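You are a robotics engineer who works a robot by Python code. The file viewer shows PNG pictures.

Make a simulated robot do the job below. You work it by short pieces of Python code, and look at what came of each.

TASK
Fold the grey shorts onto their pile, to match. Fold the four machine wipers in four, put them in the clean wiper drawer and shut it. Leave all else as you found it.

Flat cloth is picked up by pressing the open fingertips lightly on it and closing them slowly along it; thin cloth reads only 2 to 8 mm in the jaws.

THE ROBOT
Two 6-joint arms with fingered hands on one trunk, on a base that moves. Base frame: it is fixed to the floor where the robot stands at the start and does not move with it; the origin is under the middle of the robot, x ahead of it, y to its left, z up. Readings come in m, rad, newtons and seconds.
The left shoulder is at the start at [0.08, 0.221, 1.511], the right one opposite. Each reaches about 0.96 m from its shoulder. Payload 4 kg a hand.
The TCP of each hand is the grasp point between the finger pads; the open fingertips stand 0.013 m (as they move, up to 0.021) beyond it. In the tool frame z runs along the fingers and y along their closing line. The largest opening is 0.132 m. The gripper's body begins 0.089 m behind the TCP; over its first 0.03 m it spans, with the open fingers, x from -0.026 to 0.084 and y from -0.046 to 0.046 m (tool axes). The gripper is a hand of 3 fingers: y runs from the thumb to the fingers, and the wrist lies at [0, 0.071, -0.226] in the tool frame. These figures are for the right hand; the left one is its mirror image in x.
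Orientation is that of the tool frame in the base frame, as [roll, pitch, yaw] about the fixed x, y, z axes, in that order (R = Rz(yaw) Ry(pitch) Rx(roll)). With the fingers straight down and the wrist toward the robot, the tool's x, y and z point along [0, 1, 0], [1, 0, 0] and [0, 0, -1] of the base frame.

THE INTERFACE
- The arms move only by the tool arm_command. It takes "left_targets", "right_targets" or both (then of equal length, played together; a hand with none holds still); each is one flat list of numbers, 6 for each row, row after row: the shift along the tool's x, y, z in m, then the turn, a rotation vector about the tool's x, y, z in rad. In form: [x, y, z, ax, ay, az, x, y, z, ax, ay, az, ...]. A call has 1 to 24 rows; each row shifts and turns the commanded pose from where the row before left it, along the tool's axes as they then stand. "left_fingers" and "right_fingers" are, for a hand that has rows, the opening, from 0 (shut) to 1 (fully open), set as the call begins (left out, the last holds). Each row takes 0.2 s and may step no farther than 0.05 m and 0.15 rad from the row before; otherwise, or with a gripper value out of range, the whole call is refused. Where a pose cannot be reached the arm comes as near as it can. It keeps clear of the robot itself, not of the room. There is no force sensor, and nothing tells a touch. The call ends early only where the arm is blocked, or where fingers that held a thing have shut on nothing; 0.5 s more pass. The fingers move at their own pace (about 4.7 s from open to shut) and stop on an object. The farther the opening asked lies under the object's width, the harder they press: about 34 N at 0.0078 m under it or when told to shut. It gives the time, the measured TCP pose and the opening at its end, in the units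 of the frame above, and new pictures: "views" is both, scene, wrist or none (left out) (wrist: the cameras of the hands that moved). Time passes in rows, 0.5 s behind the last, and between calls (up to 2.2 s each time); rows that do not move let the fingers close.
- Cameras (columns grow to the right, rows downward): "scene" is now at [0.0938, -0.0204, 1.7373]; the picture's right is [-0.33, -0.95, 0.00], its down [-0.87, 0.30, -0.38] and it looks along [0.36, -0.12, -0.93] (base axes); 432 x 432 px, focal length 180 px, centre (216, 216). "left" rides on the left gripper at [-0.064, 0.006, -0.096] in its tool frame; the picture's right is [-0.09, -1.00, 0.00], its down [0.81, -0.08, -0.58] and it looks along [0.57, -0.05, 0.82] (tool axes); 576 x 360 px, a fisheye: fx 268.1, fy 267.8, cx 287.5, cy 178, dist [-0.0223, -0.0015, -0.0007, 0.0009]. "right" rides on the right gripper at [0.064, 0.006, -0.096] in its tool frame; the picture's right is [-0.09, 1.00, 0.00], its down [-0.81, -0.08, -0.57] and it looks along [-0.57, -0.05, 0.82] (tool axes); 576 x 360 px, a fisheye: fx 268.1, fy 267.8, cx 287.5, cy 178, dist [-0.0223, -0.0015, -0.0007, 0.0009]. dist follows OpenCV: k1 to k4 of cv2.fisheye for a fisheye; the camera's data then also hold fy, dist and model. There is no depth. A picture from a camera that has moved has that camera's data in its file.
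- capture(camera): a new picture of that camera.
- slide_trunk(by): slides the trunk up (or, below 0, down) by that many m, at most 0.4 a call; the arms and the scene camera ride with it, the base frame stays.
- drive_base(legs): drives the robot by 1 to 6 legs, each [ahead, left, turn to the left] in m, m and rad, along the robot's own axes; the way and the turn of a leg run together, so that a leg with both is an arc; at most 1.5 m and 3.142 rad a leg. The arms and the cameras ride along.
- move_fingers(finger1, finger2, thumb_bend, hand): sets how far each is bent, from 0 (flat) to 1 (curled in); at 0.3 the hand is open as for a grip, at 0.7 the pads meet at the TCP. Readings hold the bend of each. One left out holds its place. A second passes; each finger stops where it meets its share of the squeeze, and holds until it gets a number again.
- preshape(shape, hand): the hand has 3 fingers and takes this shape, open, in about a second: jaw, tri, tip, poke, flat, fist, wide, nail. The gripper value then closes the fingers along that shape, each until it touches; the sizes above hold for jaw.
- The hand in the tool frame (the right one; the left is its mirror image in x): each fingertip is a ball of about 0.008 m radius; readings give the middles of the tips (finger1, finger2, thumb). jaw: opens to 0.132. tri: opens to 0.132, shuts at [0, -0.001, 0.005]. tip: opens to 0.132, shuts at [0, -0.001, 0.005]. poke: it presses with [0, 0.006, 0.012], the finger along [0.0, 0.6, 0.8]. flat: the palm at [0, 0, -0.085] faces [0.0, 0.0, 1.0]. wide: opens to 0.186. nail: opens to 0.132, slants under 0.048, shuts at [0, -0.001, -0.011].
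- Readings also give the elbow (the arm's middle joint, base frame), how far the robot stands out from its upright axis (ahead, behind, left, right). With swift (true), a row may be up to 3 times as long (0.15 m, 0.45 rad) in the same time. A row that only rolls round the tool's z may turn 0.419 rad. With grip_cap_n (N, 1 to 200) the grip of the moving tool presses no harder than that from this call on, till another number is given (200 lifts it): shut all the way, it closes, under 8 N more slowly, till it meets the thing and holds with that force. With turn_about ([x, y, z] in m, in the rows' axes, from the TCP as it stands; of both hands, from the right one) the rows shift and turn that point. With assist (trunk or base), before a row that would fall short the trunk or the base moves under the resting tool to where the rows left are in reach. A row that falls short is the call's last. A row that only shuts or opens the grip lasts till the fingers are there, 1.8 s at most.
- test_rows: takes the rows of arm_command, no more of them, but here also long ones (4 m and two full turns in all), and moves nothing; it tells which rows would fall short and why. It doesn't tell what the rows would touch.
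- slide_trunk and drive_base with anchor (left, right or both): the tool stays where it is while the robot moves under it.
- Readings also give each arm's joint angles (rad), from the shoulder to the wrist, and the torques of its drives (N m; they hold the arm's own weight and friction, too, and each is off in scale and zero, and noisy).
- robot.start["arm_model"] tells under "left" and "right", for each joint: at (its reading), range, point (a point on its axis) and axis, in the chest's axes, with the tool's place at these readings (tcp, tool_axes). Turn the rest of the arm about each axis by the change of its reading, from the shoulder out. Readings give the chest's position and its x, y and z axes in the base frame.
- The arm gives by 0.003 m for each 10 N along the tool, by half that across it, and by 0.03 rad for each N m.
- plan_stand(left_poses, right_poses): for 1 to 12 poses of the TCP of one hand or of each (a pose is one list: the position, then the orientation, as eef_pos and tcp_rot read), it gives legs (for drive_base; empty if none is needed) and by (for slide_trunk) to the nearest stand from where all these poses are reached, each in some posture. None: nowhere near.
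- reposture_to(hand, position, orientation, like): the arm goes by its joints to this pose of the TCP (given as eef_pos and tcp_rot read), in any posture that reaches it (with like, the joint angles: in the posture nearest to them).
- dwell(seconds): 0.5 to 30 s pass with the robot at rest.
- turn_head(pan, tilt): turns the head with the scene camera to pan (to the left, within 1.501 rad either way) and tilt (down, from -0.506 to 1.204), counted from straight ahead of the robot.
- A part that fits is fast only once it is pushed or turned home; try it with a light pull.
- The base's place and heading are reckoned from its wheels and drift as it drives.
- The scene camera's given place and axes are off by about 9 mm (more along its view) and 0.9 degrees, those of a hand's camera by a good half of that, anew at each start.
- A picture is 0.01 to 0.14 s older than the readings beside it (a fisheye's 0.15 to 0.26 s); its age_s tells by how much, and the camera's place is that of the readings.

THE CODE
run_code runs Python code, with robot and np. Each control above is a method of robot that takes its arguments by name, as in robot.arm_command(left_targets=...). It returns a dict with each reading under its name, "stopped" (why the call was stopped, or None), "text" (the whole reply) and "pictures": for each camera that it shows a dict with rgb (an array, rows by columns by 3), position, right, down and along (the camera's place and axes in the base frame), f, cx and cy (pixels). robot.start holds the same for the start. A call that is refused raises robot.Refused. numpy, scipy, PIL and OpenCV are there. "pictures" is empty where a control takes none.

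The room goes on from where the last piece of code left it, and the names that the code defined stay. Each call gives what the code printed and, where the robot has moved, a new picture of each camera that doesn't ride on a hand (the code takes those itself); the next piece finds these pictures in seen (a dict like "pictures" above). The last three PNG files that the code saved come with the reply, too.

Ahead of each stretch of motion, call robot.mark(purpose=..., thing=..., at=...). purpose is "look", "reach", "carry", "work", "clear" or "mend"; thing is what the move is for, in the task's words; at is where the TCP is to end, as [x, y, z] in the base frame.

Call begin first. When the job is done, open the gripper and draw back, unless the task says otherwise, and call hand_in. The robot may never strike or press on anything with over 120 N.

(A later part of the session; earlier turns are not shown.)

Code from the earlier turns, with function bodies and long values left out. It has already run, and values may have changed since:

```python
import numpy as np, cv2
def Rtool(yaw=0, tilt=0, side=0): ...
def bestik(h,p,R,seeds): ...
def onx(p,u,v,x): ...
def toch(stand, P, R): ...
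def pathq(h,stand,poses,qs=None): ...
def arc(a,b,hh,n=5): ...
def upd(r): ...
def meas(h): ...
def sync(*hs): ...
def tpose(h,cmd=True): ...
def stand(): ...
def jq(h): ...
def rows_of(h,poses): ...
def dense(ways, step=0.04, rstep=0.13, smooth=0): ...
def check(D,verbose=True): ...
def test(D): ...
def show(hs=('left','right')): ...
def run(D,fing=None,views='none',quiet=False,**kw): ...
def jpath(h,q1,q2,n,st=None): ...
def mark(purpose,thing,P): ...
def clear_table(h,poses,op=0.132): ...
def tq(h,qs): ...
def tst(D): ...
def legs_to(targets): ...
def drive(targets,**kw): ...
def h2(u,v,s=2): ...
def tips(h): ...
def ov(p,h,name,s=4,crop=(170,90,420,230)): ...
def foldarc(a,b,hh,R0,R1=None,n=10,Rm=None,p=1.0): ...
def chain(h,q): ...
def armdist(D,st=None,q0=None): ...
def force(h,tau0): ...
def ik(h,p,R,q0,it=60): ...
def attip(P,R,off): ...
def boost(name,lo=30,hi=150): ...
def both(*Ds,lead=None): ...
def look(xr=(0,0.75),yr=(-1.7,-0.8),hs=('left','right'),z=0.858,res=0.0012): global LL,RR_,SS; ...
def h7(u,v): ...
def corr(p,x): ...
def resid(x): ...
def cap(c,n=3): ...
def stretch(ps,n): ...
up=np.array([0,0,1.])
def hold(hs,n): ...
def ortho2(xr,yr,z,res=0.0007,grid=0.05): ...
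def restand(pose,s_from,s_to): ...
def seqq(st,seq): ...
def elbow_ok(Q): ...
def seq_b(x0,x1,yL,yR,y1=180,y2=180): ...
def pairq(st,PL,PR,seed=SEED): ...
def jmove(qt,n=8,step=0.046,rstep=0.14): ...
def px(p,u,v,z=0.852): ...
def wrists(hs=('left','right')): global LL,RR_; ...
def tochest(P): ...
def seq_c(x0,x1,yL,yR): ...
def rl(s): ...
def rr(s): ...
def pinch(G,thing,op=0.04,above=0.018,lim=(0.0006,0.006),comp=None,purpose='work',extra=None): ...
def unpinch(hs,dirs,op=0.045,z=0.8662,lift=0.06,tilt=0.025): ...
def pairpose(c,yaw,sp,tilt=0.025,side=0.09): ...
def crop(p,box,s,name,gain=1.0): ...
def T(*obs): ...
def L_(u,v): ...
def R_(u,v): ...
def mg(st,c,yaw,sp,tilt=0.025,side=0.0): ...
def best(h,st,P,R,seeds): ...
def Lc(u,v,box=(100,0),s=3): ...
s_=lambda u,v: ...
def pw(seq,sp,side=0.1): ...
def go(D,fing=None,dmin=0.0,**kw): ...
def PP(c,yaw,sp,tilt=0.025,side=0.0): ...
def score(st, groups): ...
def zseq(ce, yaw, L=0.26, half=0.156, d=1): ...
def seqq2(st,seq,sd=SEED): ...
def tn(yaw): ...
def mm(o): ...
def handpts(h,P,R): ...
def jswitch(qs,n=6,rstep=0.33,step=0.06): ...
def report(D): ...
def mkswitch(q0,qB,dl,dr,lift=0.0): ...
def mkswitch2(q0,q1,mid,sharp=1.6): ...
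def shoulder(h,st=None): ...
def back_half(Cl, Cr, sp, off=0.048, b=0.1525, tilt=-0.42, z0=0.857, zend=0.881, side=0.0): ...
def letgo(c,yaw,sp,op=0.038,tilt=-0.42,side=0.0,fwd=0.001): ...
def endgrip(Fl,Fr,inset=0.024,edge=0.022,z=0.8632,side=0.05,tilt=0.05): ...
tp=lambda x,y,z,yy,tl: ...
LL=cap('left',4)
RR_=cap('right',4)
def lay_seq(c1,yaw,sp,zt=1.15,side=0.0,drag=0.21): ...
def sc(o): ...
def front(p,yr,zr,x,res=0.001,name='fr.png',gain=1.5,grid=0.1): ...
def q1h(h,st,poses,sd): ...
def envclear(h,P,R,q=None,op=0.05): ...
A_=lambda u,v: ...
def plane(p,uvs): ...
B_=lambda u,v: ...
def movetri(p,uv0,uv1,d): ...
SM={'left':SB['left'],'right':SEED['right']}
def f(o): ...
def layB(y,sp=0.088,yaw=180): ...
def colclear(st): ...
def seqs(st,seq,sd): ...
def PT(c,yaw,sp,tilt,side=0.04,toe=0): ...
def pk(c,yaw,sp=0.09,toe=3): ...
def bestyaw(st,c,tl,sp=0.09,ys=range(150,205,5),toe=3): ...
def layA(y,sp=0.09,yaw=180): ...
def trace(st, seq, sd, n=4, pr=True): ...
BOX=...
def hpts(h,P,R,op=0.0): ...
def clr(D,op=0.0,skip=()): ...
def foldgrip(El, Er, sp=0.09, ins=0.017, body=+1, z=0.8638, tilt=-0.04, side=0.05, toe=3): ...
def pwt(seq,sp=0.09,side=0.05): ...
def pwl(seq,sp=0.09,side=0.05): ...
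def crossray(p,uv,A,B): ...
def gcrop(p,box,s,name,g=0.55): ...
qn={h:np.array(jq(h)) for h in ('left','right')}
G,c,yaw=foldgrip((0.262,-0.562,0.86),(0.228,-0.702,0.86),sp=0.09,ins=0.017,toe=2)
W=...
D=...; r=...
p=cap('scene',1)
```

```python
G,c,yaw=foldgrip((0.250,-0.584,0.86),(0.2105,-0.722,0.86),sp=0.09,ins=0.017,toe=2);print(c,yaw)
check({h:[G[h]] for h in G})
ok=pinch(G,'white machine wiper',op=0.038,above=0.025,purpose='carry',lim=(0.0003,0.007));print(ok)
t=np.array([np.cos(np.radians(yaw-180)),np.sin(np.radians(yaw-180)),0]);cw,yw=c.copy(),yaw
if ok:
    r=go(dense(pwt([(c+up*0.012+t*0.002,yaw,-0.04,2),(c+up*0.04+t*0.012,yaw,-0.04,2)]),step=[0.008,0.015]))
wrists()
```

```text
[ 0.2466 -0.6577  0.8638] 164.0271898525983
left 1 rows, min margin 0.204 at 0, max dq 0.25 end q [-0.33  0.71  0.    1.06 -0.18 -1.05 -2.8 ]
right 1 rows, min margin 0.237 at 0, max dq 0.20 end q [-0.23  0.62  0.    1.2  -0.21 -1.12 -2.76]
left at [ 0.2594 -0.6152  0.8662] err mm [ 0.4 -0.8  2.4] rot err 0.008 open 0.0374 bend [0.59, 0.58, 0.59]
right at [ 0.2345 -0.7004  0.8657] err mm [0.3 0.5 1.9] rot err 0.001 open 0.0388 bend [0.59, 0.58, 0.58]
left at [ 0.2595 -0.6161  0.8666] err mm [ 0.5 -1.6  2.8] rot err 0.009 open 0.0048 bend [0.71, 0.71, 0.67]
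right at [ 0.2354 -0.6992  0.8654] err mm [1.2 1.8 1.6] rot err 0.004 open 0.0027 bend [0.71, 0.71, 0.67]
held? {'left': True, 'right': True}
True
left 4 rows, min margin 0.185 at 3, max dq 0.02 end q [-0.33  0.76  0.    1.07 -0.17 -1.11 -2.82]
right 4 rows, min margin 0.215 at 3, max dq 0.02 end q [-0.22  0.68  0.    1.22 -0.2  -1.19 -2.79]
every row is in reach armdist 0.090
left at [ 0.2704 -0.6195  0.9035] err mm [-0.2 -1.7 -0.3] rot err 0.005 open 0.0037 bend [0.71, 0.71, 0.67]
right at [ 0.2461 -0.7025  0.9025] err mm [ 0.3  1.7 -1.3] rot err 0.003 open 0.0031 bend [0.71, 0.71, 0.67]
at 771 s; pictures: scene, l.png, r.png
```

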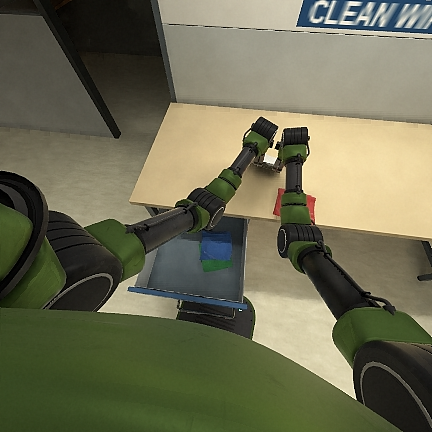

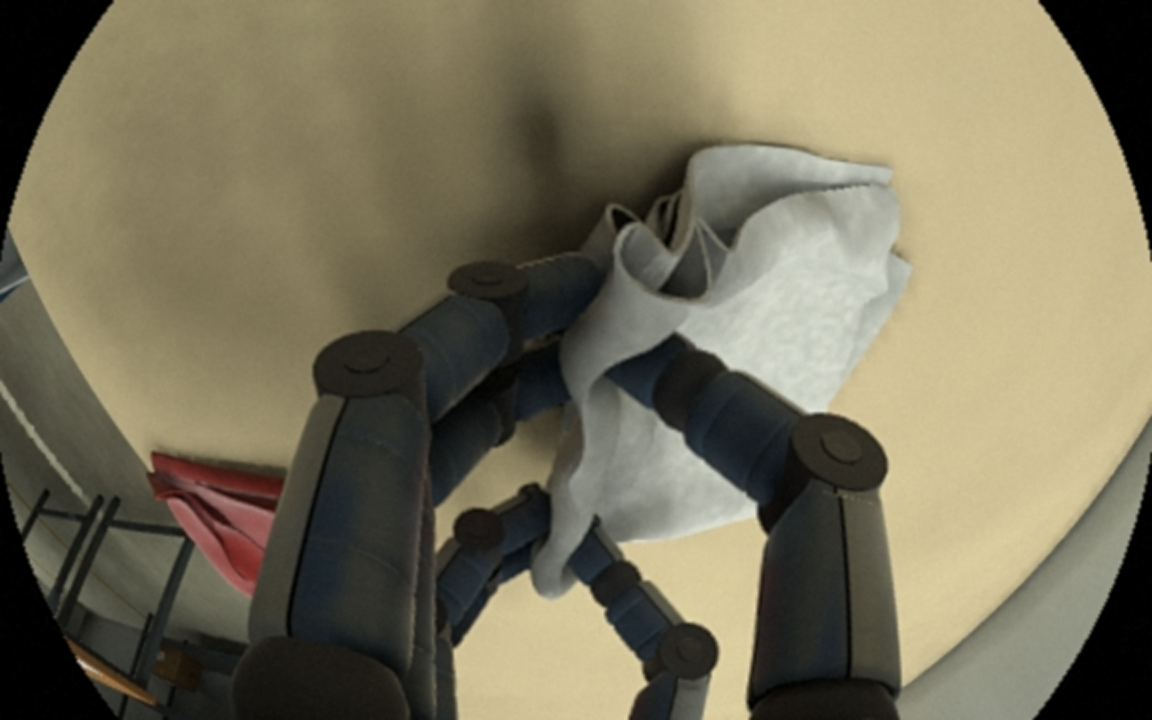

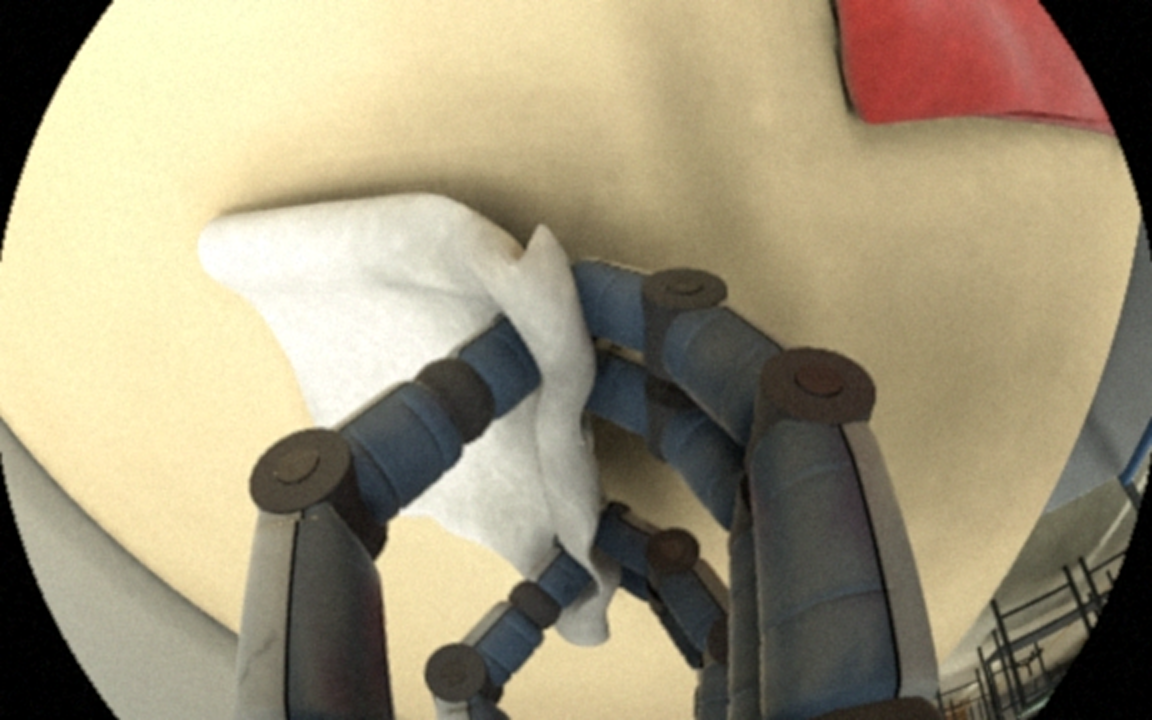

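```python
mark('carry','white machine wiper',(-0.04,-0.446,0.66))
r=go(dense(pwt([(cw+up*0.09+t*0.015,yw+1,-0.06,2),(cw+up*0.14-t*0.01,yw+2,-0.1,2),(cw+up*0.165-t*0.05,yw+3,-0.14,2)]),step=0.025,smooth=1))
wrists()
p=cap('scene',1);gcrop(p,(225,120,325,220),8,'c.png',g=1.0)
```

```text
left 7 rows, min margin 0.182 at 4, max dq 0.11 end q [-0.38  0.67  0.    1.61 -0.25 -1.48 -2.82]
right 7 rows, min margin 0.119 at 6, max dq 0.10 end q [-0.26  0.62  0.    1.71 -0.2  -1.51 -2.88]
every row is in reach armdist 0.090
left at [ 0.2085 -0.6013  1.0287] err mm [-0.1 -1.2 -0.1] rot err 0.004 open 0.0037 bend [0.71, 0.71, 0.67]
right at [ 0.1894 -0.6861  1.0276] err mm [ 1.   1.6 -1.2] rot err 0.007 open 0.0031 bend [0.71, 0.71, 0.67]
at 774 s; pictures: scene, l.png, r.png, c.png
```

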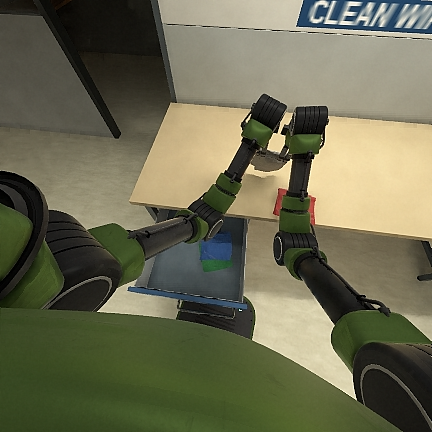

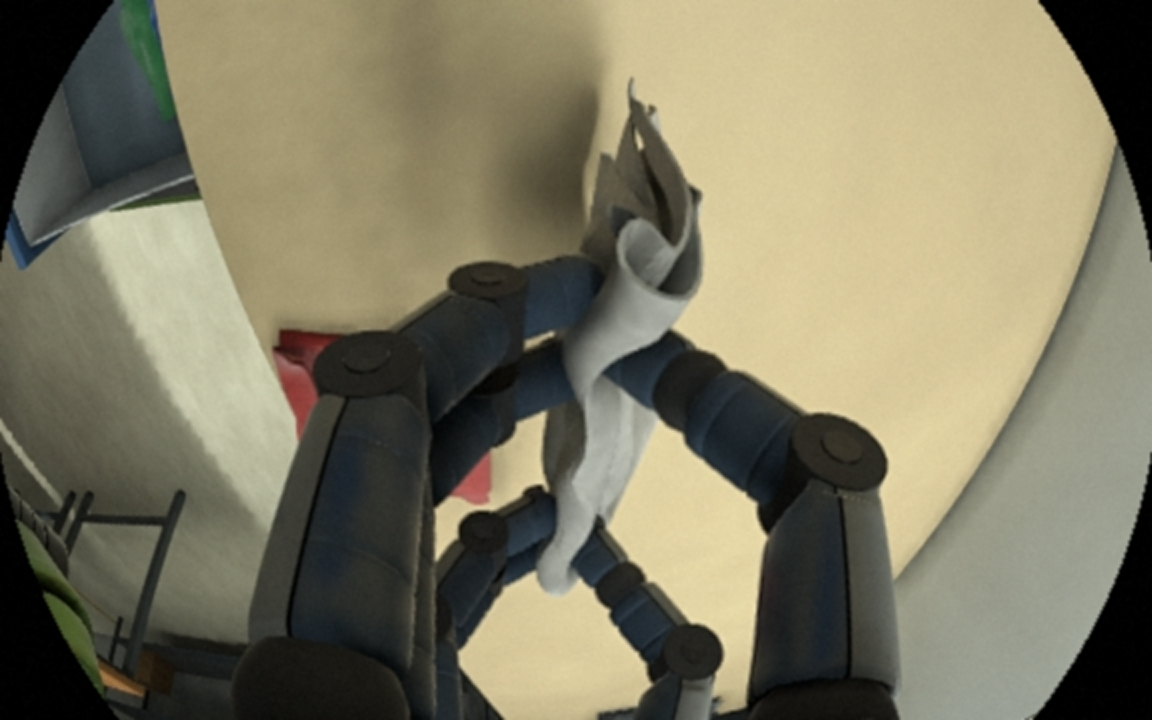

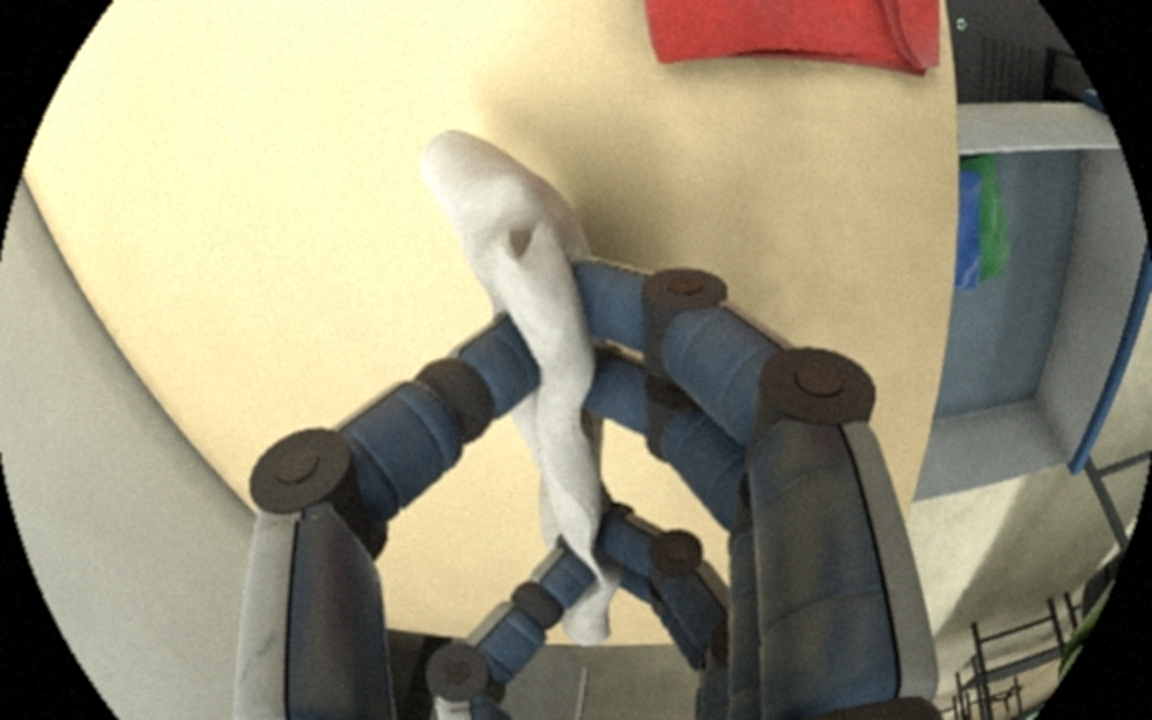

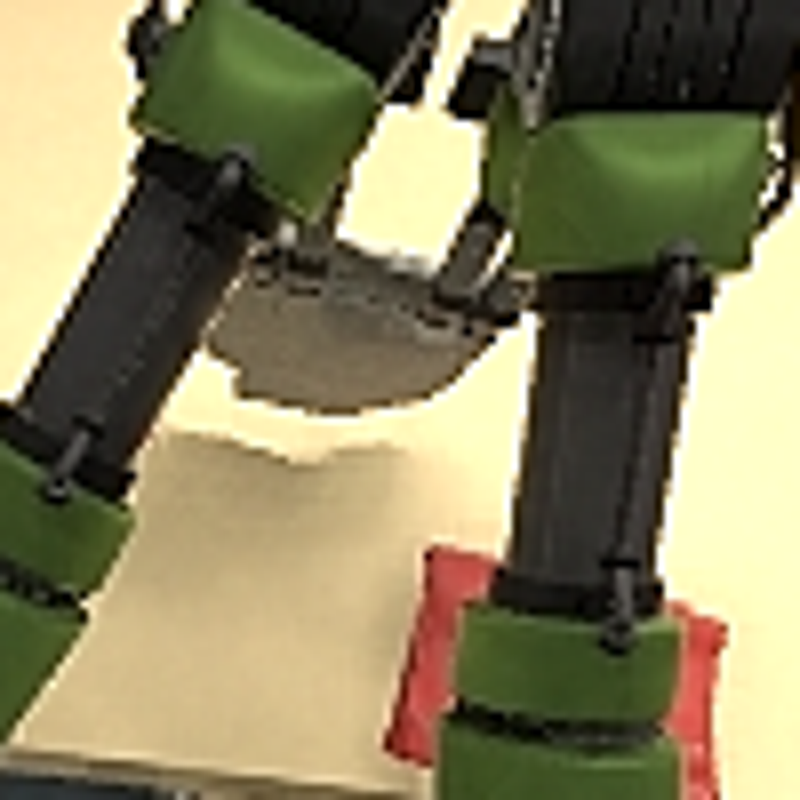

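```python
drive([(-0.587,-0.272,-0.02)])
print(tpose('left')[0],tpose('right')[0])
W=pwl([((-0.02,-0.275,1.025),179,-0.16,0.0),((-0.075,-0.272,0.97),180,-0.22,0.0),((-0.085,-0.272,0.87),180,-0.35,0.02),((-0.06,-0.272,0.78),180,-0.5,0.04)])
D=dense(W,step=0.03,smooth=1);print(clr(D))
r=go(D)
wrists()
p=cap('scene',1);gcrop(p,(190,190,290,290),8,'c.png',g=1.0)
```

```text
stopped None stand [-0.591 -0.273 -0.024  1.317]
[ 0.1022 -0.2793  1.0286] [ 0.0984 -0.366   1.0274]
{'table': 0.05, 'cab': 0.101, 'front': 0.15, 'bar': 0.231, 'lw': 0.09, 'rw': 0.207}
left 14 rows, min margin 0.131 at 3, max dq 0.14 end q [-0.53 -0.16  0.    1.84 -0.81 -0.73 -2.24]
right 14 rows, min margin 0.127 at 0, max dq 0.14 end q [-0.53 -0.15  0.    1.83 -0.71 -0.65 -2.29]
every row is in reach armdist 0.088
left at [-0.0601 -0.2279  0.781 ] err mm [-0.1 -0.9  1. ] rot err 0.006 open 0.0037 bend [0.71, 0.71, 0.68]
right at [-0.0616 -0.315   0.7809] err mm [-1.6  2.   0.9] rot err 0.006 open 0.0027 bend [0.71, 0.71, 0.68]
at 780 s; pictures: scene, l.png, r.png, c.png
```

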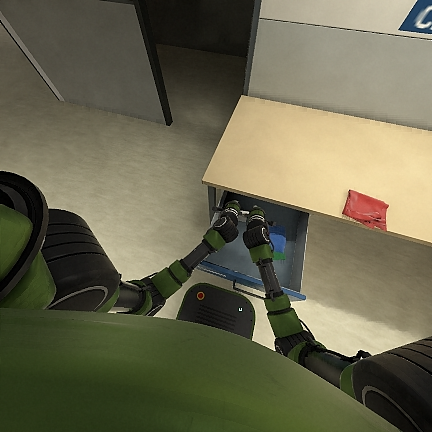

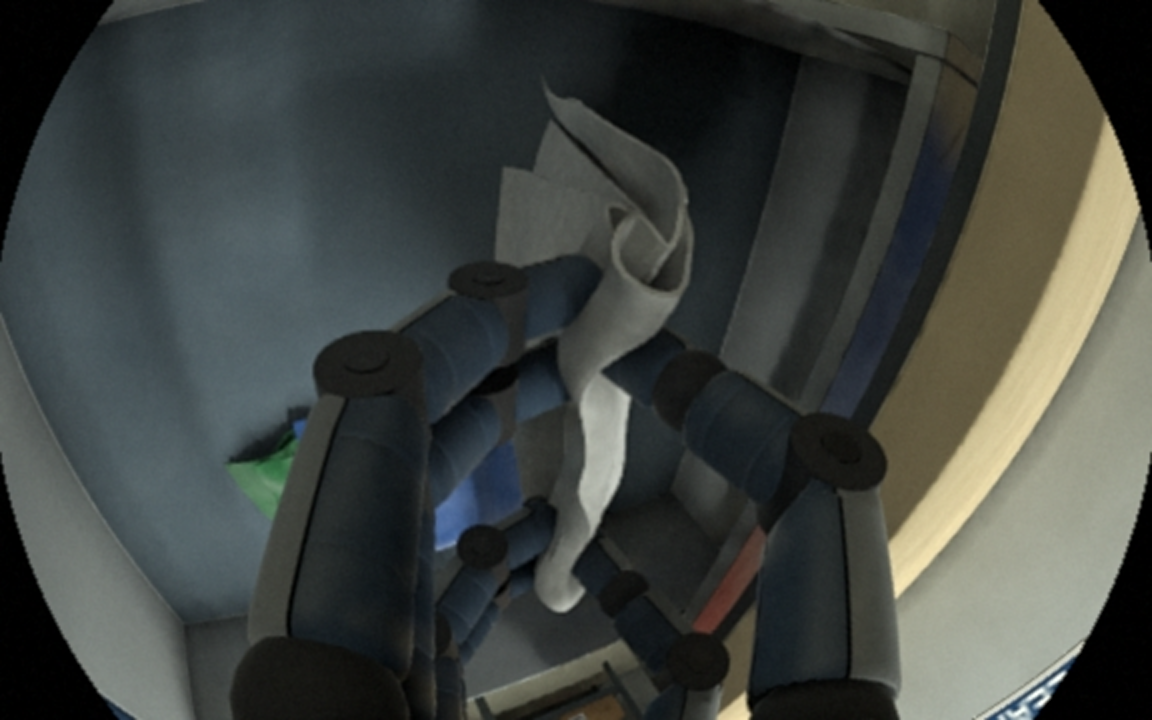

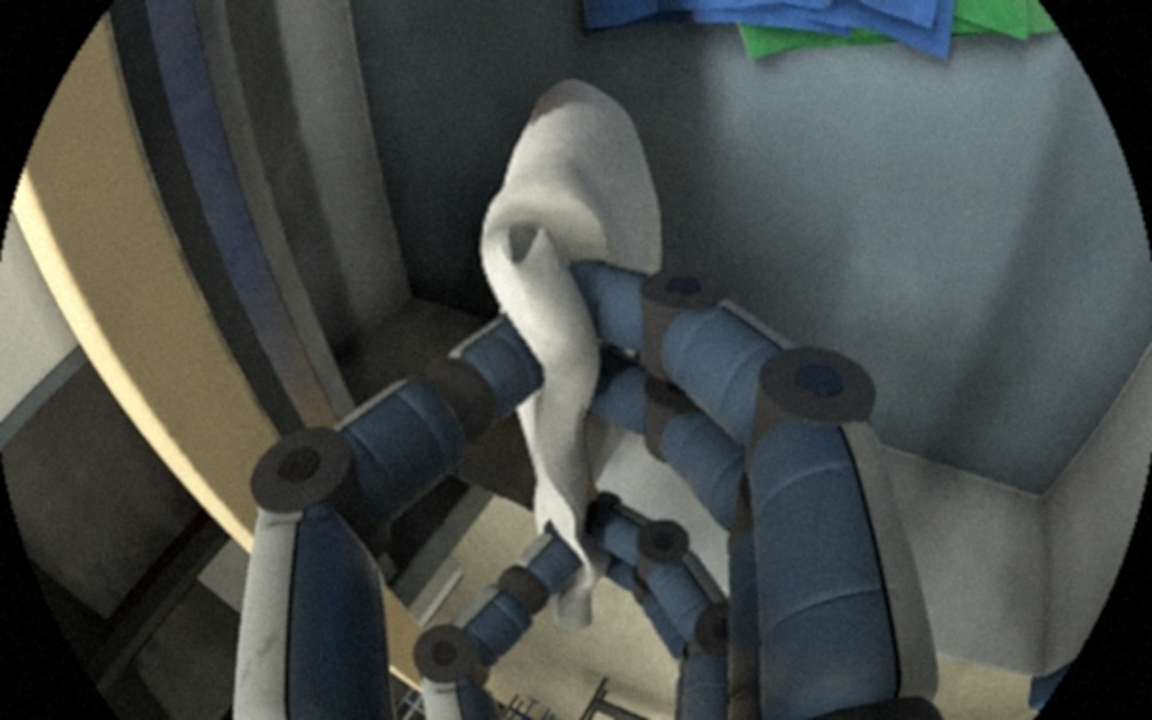

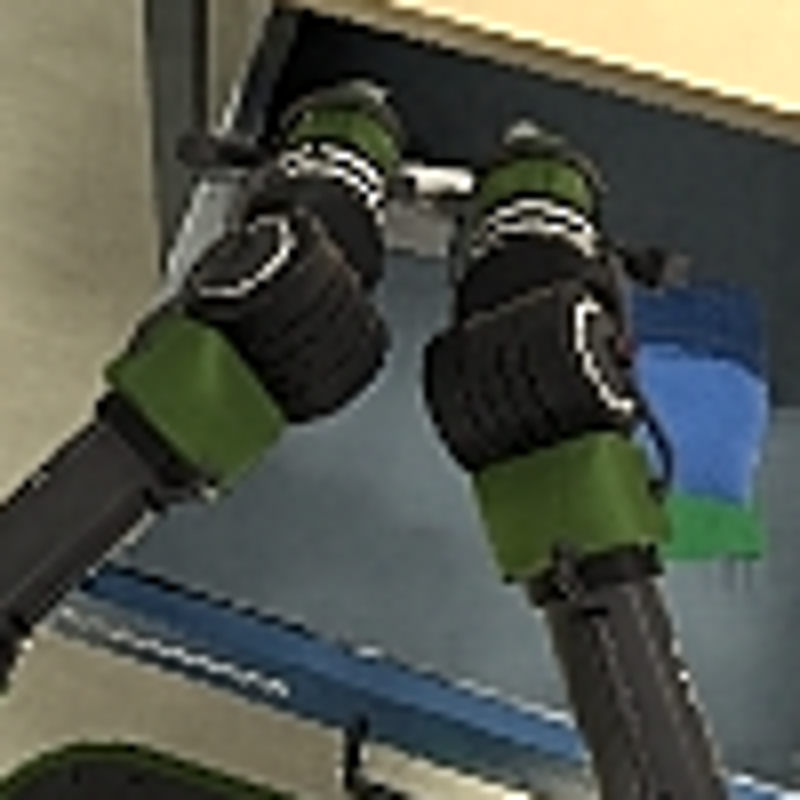

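```python
for z in (0.66,0.64):
    print(z,[np.round(px(LL,u,v,z),3) for u,v in [(503,168),(553,118),(542,76),(497,255)]],[np.round(px(RR_,u,v,z),3) for u,v in [(572,80),(660,240)]])
print(T(L_(229,463),R_(1060,30)))
ortho2((-0.25,0.1),(-0.6,-0.1),0.62,res=0.0009)
```

```text
0.66 [array([-0.028, -0.226,  0.66 ]), array([-0.007, -0.205,  0.66 ]), array([-0.013, -0.187,  0.66 ]), array([-0.03 , -0.267,  0.66 ])] [array([ 0.001, -0.344,  0.66 ]), array([-0.036, -0.273,  0.66 ])]
0.64 [array([-0.02 , -0.232,  0.64 ]), array([ 0.004, -0.209,  0.64 ]), array([-0.004, -0.189,  0.64 ]), array([-0.022, -0.277,  0.64 ])] [array([ 0.012, -0.34 ,  0.64 ]), array([-0.028, -0.262,  0.64 ])]
(array([-0.197, -0.396,  0.612]), array([0.005, 0.005]))
at 780 s; pictures: o2.png
```

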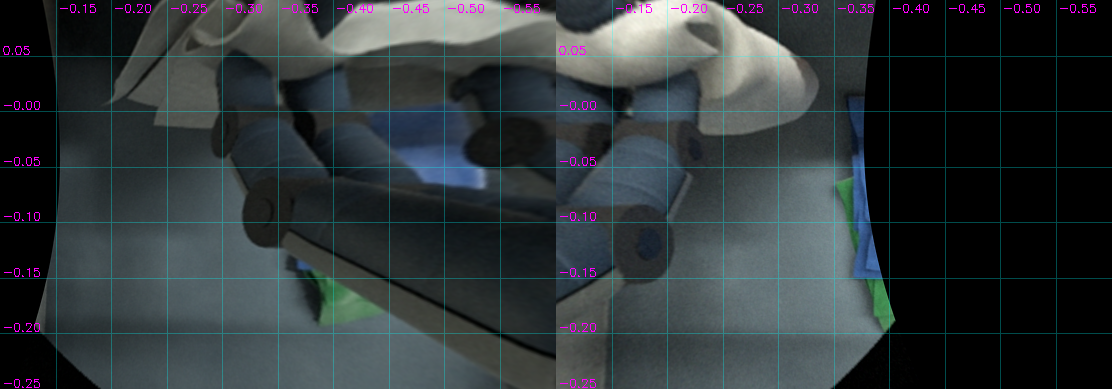

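```python
S=[((-0.063,-0.268,0.745),180,-0.52,0.05),((-0.08,-0.265,0.722),180,-0.52,0.06),((-0.105,-0.263,0.70),180,-0.5,0.07)]
D=dense(pwl(S),step=0.014,smooth=1);print(clr(D))
S3=[((-0.135,-0.263,0.67),180,-0.42,0.08),((-0.16,-0.263,0.645),180,-0.3,0.09),((-0.175,-0.263,0.63),180,-0.15,0.1)]
print(clr(pwl(S3)))
r=go(D);wrists()
```

```text
{'table': 0.052, 'cab': 0.102, 'front': 0.059, 'bar': 0.14, 'lw': 0.038, 'rw': 0.18}
{'table': 0.149, 'cab': 0.172, 'front': 0.029, 'bar': 0.101, 'lw': 0.009, 'rw': 0.166}
left 7 rows, min margin 0.759 at 0, max dq 0.07 end q [-0.61 -0.23  0.    1.68 -1.12 -0.67 -1.87]
right 7 rows, min margin 0.774 at 0, max dq 0.07 end q [-0.61 -0.22  0.    1.66 -1.05 -0.53 -1.86]
every row is in reach armdist 0.090
left at [-0.1048 -0.219   0.7011] err mm [ 0.2 -1.   1.1] rot err 0.009 open 0.0037 bend [0.71, 0.71, 0.68]
right at [-0.1052 -0.3062  0.7004] err mm [-0.2  1.8  0.4] rot err 0.003 open 0.0027 bend [0.71, 0.71, 0.68]
at 782 s; pictures: scene, l.png, r.png
```

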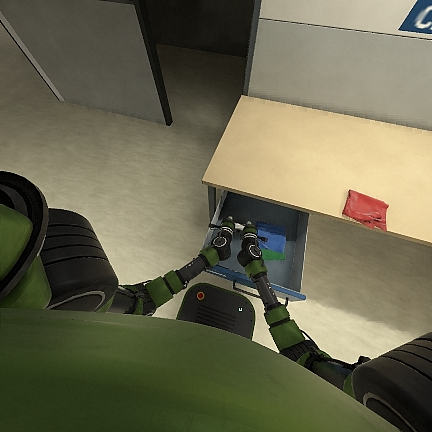

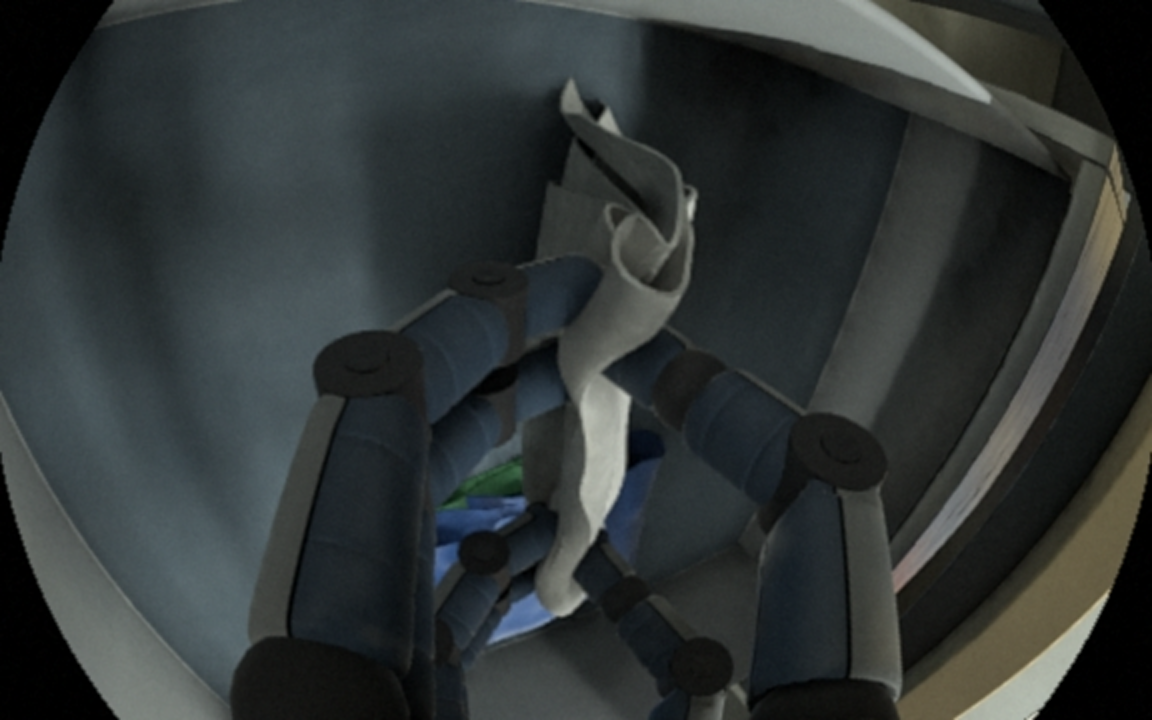

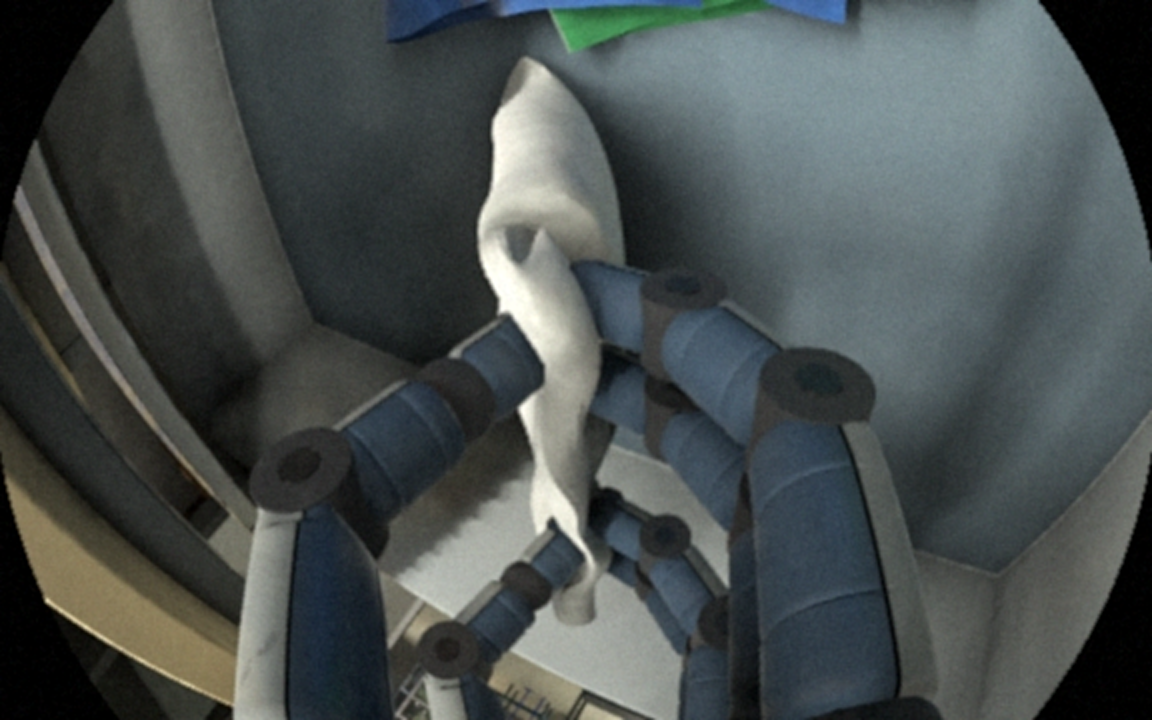

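```python
S3=[((-0.125,-0.265,0.673),180,-0.47,0.08),((-0.148,-0.267,0.65),180,-0.38,0.09),((-0.165,-0.269,0.634),180,-0.25,0.1)]
D=dense(pwl(S3),step=0.014,smooth=1);print(clr(D))
mark('carry','white machine wiper',(-0.165,-0.269,0.634))
r=go(D);wrists()
```

```text
{'table': 0.122, 'cab': 0.152, 'front': 0.025, 'bar': 0.102, 'lw': 0.014, 'rw': 0.16}
left 7 rows, min margin 0.907 at 0, max dq 0.10 end q [-0.67 -0.22  0.    1.58 -0.89 -0.79 -1.99]
right 7 rows, min margin 0.898 at 4, max dq 0.14 end q [-0.6  -0.25  0.    1.59 -0.72 -0.56 -2.06]
every row is in reach armdist 0.090
left at [-0.1649 -0.2252  0.6354] err mm [ 0.1 -1.2  1.4] rot err 0.007 open 0.0037 bend [0.71, 0.71, 0.68]
right at [-0.1657 -0.3124  0.6353] err mm [-0.7  1.6  1.3] rot err 0.007 open 0.0031 bend [0.71, 0.71, 0.68]
at 784 s; pictures: scene, l.png, r.png
```

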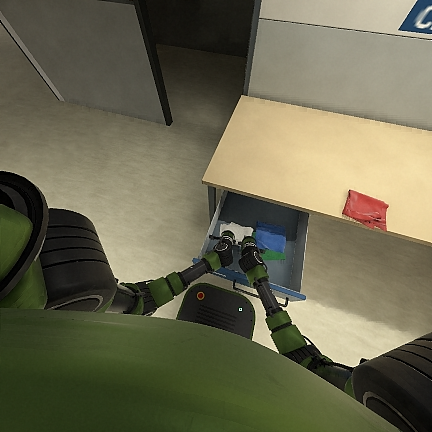

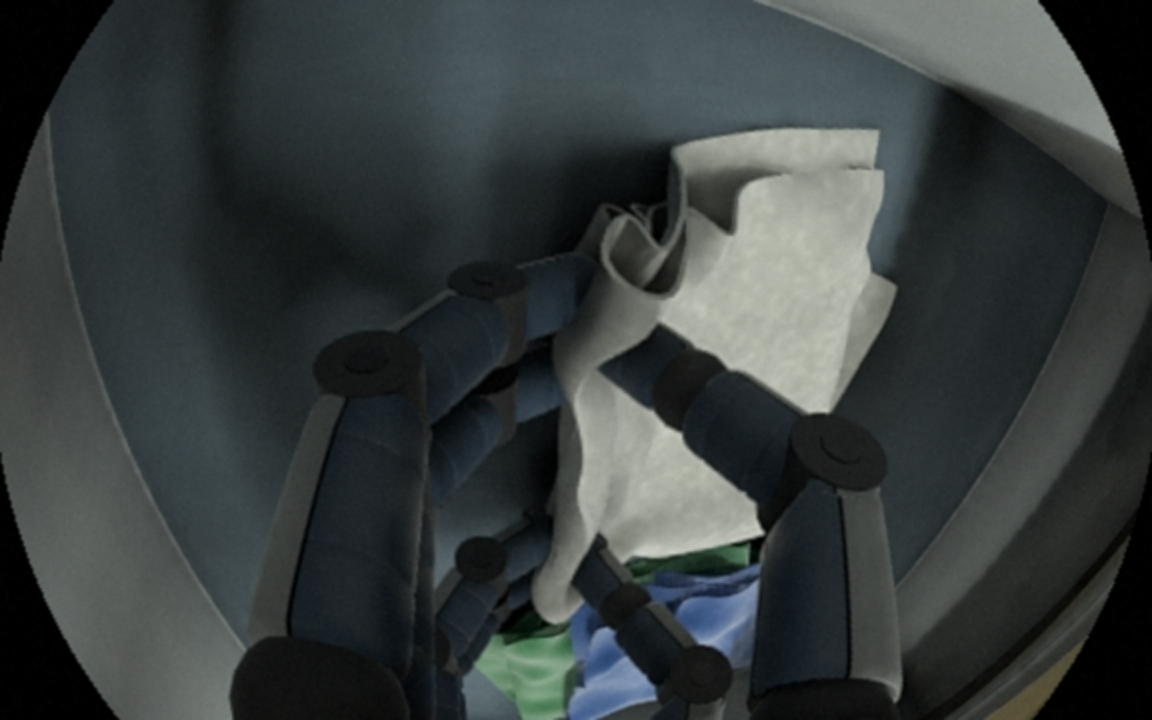

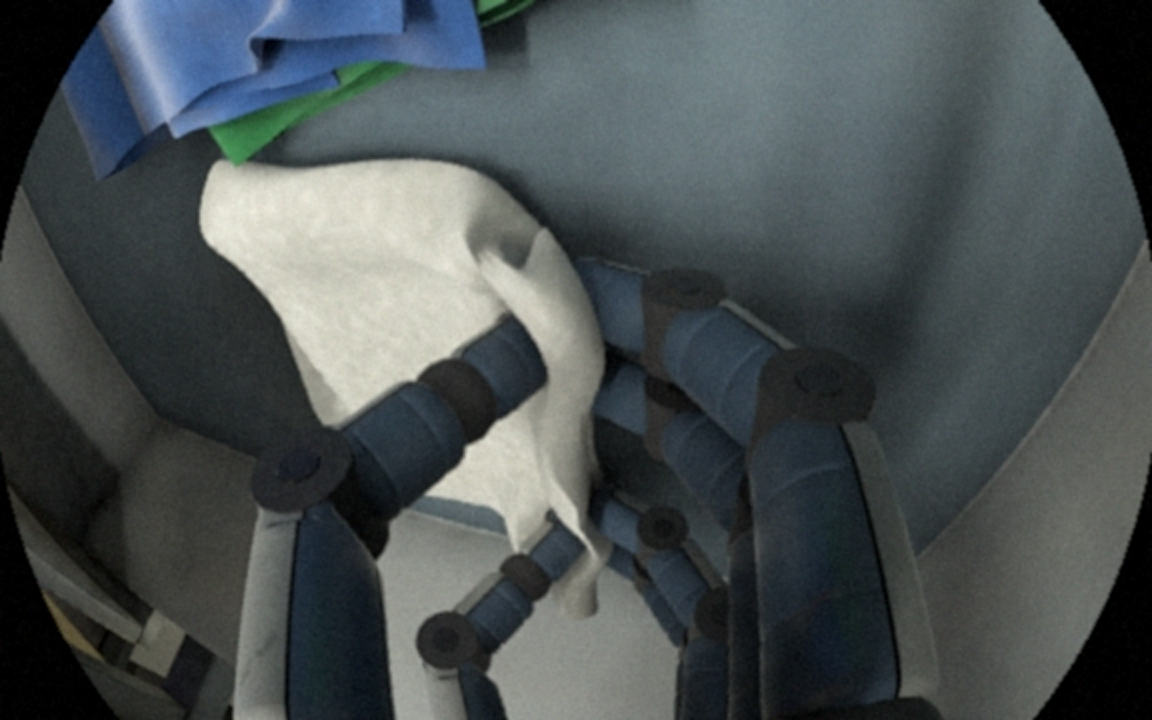

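```python
S=[((-0.165-0.0032*(i+1),-0.269,0.634-0.007*min(1,(i+1)/3)),180,-0.25+0.27*min(1,(i+1)/5),0.1+0.03*min(1,(i+1)/3)) for i in range(8)]
D=pwl(S);print(clr(D,0.038))
mark('clear','white machine wiper',(-0.19,-0.269,0.70))
r=go(D,fing={'left':0.038,'right':0.038});wrists()
```

```text
{'table': 0.169, 'cab': 0.184, 'front': 0.032, 'bar': 0.072, 'lw': 0.016, 'rw': 0.156}
left 8 rows, min margin 0.670 at 4, max dq 0.08 end q [-0.62 -0.16  0.    1.58 -0.55 -0.96 -2.31]
right 8 rows, min margin 0.541 at 4, max dq 0.12 end q [-0.53 -0.2   0.    1.61 -0.27 -0.75 -2.44]
every row is in reach armdist 0.090
left at [-0.1911 -0.223   0.628 ] err mm [-0.5  1.   1. ] rot err 0.003 open 0.0384 bend [0.59, 0.58, 0.58]
right at [-0.1914 -0.3145  0.6271] err mm [-0.8 -0.5  0.1] rot err 0.002 open 0.0391 bend [0.59, 0.58, 0.58]
at 787 s; pictures: scene, l.png, r.png
```

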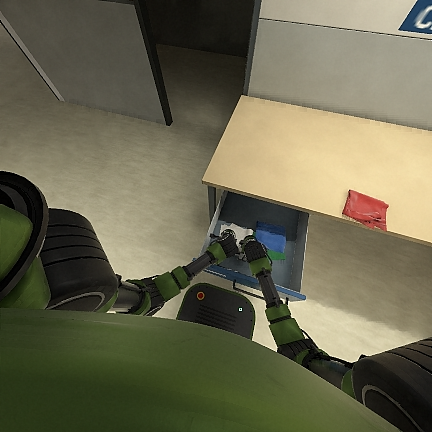

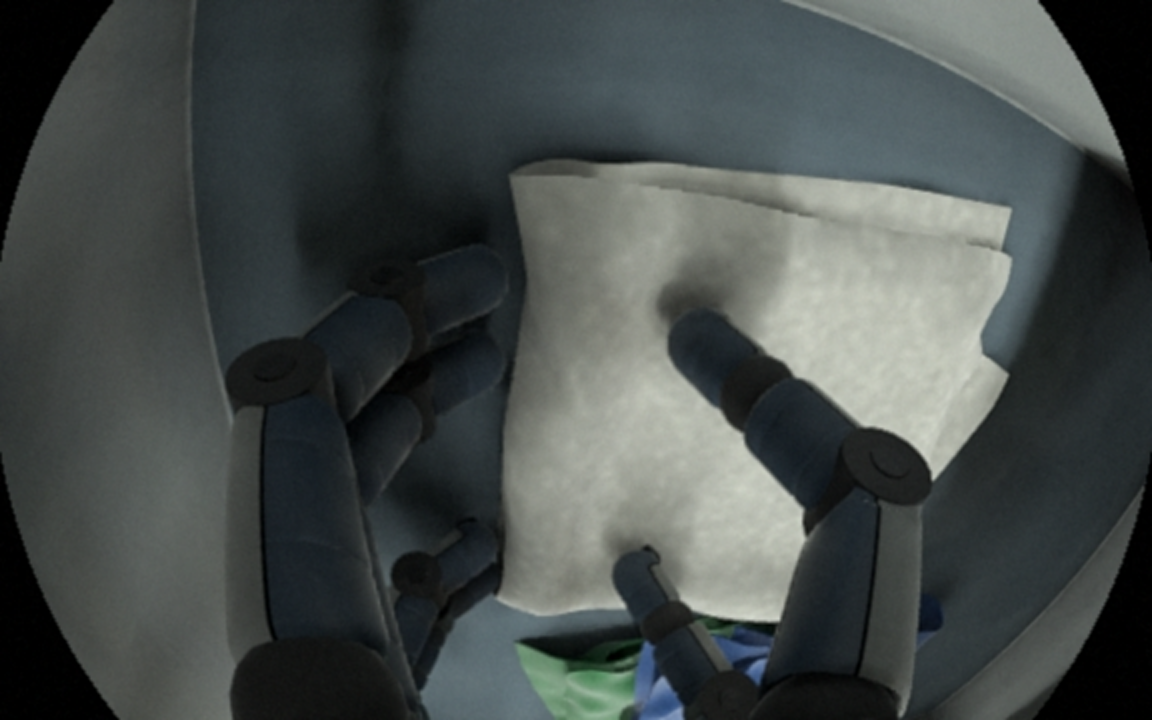

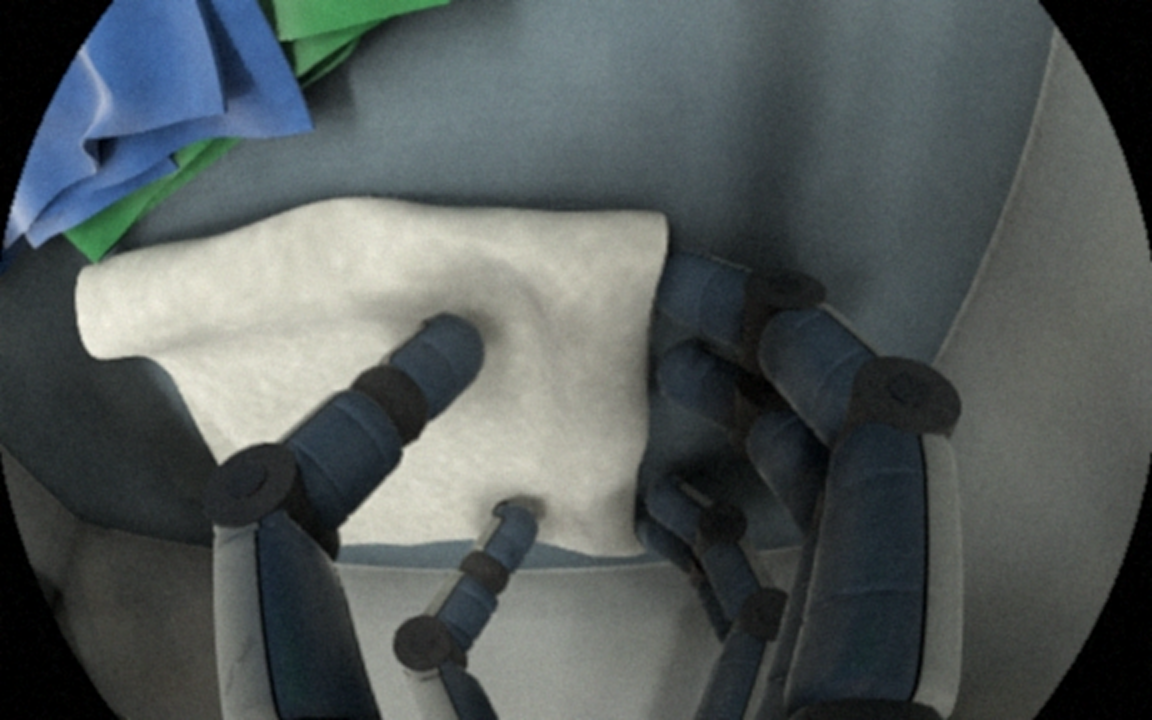

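```python
W=pwl([((-0.195,-0.269,0.648),180,0.02,0.12),((-0.18,-0.273,0.74),180,-0.05,0.06)])
D=dense(W,step=[0.012,0.04]);print(clr(D,0.038))
r=go(D);wrists();ortho2((-0.28,0.08),(-0.58,-0.12),0.618,res=0.0008)
G,c,yaw=foldgrip((0.165,-0.72,0.86),(0.13,-0.885,0.86),sp=0.09,ins=0.017,body=-1,toe=2);print(c,yaw)
for st in [(-0.5,-0.68,-0.2,1.317),(-0.55,-0.66,-0.2,1.317),(-0.55,-0.62,-0.22,1.317)]:
    print(st)
    trace(st,[(G['left'],G['right']),PT([c[0]-0.03,c[1],1.02],yaw,0.09,-0.15,0.05,2)],SM)
```

```text
{'table': 0.133, 'cab': 0.179, 'front': 0.036, 'bar': 0.069, 'lw': 0.019, 'rw': 0.157}
left 5 rows, min margin 0.548 at 4, max dq 0.10 end q [-0.6  -0.22  0.    1.95 -0.46 -1.14 -2.45]
right 5 rows, min margin 0.506 at 4, max dq 0.10 end q [-0.57 -0.23  0.    1.96 -0.33 -1.05 -2.5 ]
every row is in reach armdist 0.090
left at [-0.1807 -0.2276  0.7413] err mm [-0.7  0.4  1.3] rot err 0.002 open 0.0384 bend [0.59, 0.59, 0.58]
right at [-0.1808 -0.318   0.7409] err mm [-0.8 -0.   0.9] rot err 0.002 open 0.0391 bend [0.59, 0.58, 0.58]
[ 0.1309 -0.799   0.8638] 168.02386755579664
(-0.5, -0.68, -0.2, 1.317)
   m 0.21 ad 0.090 dq 0.00 [-0.32  0.39  1.59 -0.2  -1.27 -2.79] [-0.35  0.4   1.56 -0.24 -1.27 -2.74]
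   m 0.15 ad 0.090 dq 0.11 [-0.37  0.47  1.94 -0.25 -1.6  -2.85] [-0.38  0.47  1.94 -0.28 -1.6  -2.83]
(-0.55, -0.66, -0.2, 1.317)
   m 0.22 ad 0.090 dq 0.00 [-0.3   0.53  1.35 -0.2  -1.18 -2.79] [-0.3   0.53  1.36 -0.21 -1.18 -2.77]
   m 0.15 ad 0.090 dq 0.12 [-0.35  0.58  1.75 -0.24 -1.51 -2.84] [-0.33  0.57  1.76 -0.24 -1.51 -2.85]
(-0.55, -0.62, -0.22, 1.317)
   m 0.16 ad 0.090 dq 0.00 [-0.34  0.58  1.28 -0.24 -1.16 -2.72] [-0.25  0.54  1.35 -0.16 -1.17 -2.84]
   m 0.10 ad 0.090 dq 0.13 [-0.39  0.62  1.68 -0.29 -1.49 -2.79] [-0.27  0.57  1.76 -0.18 -1.5  -2.9 ]
at 789 s; pictures: scene, l.png, r.png, o2.png
```

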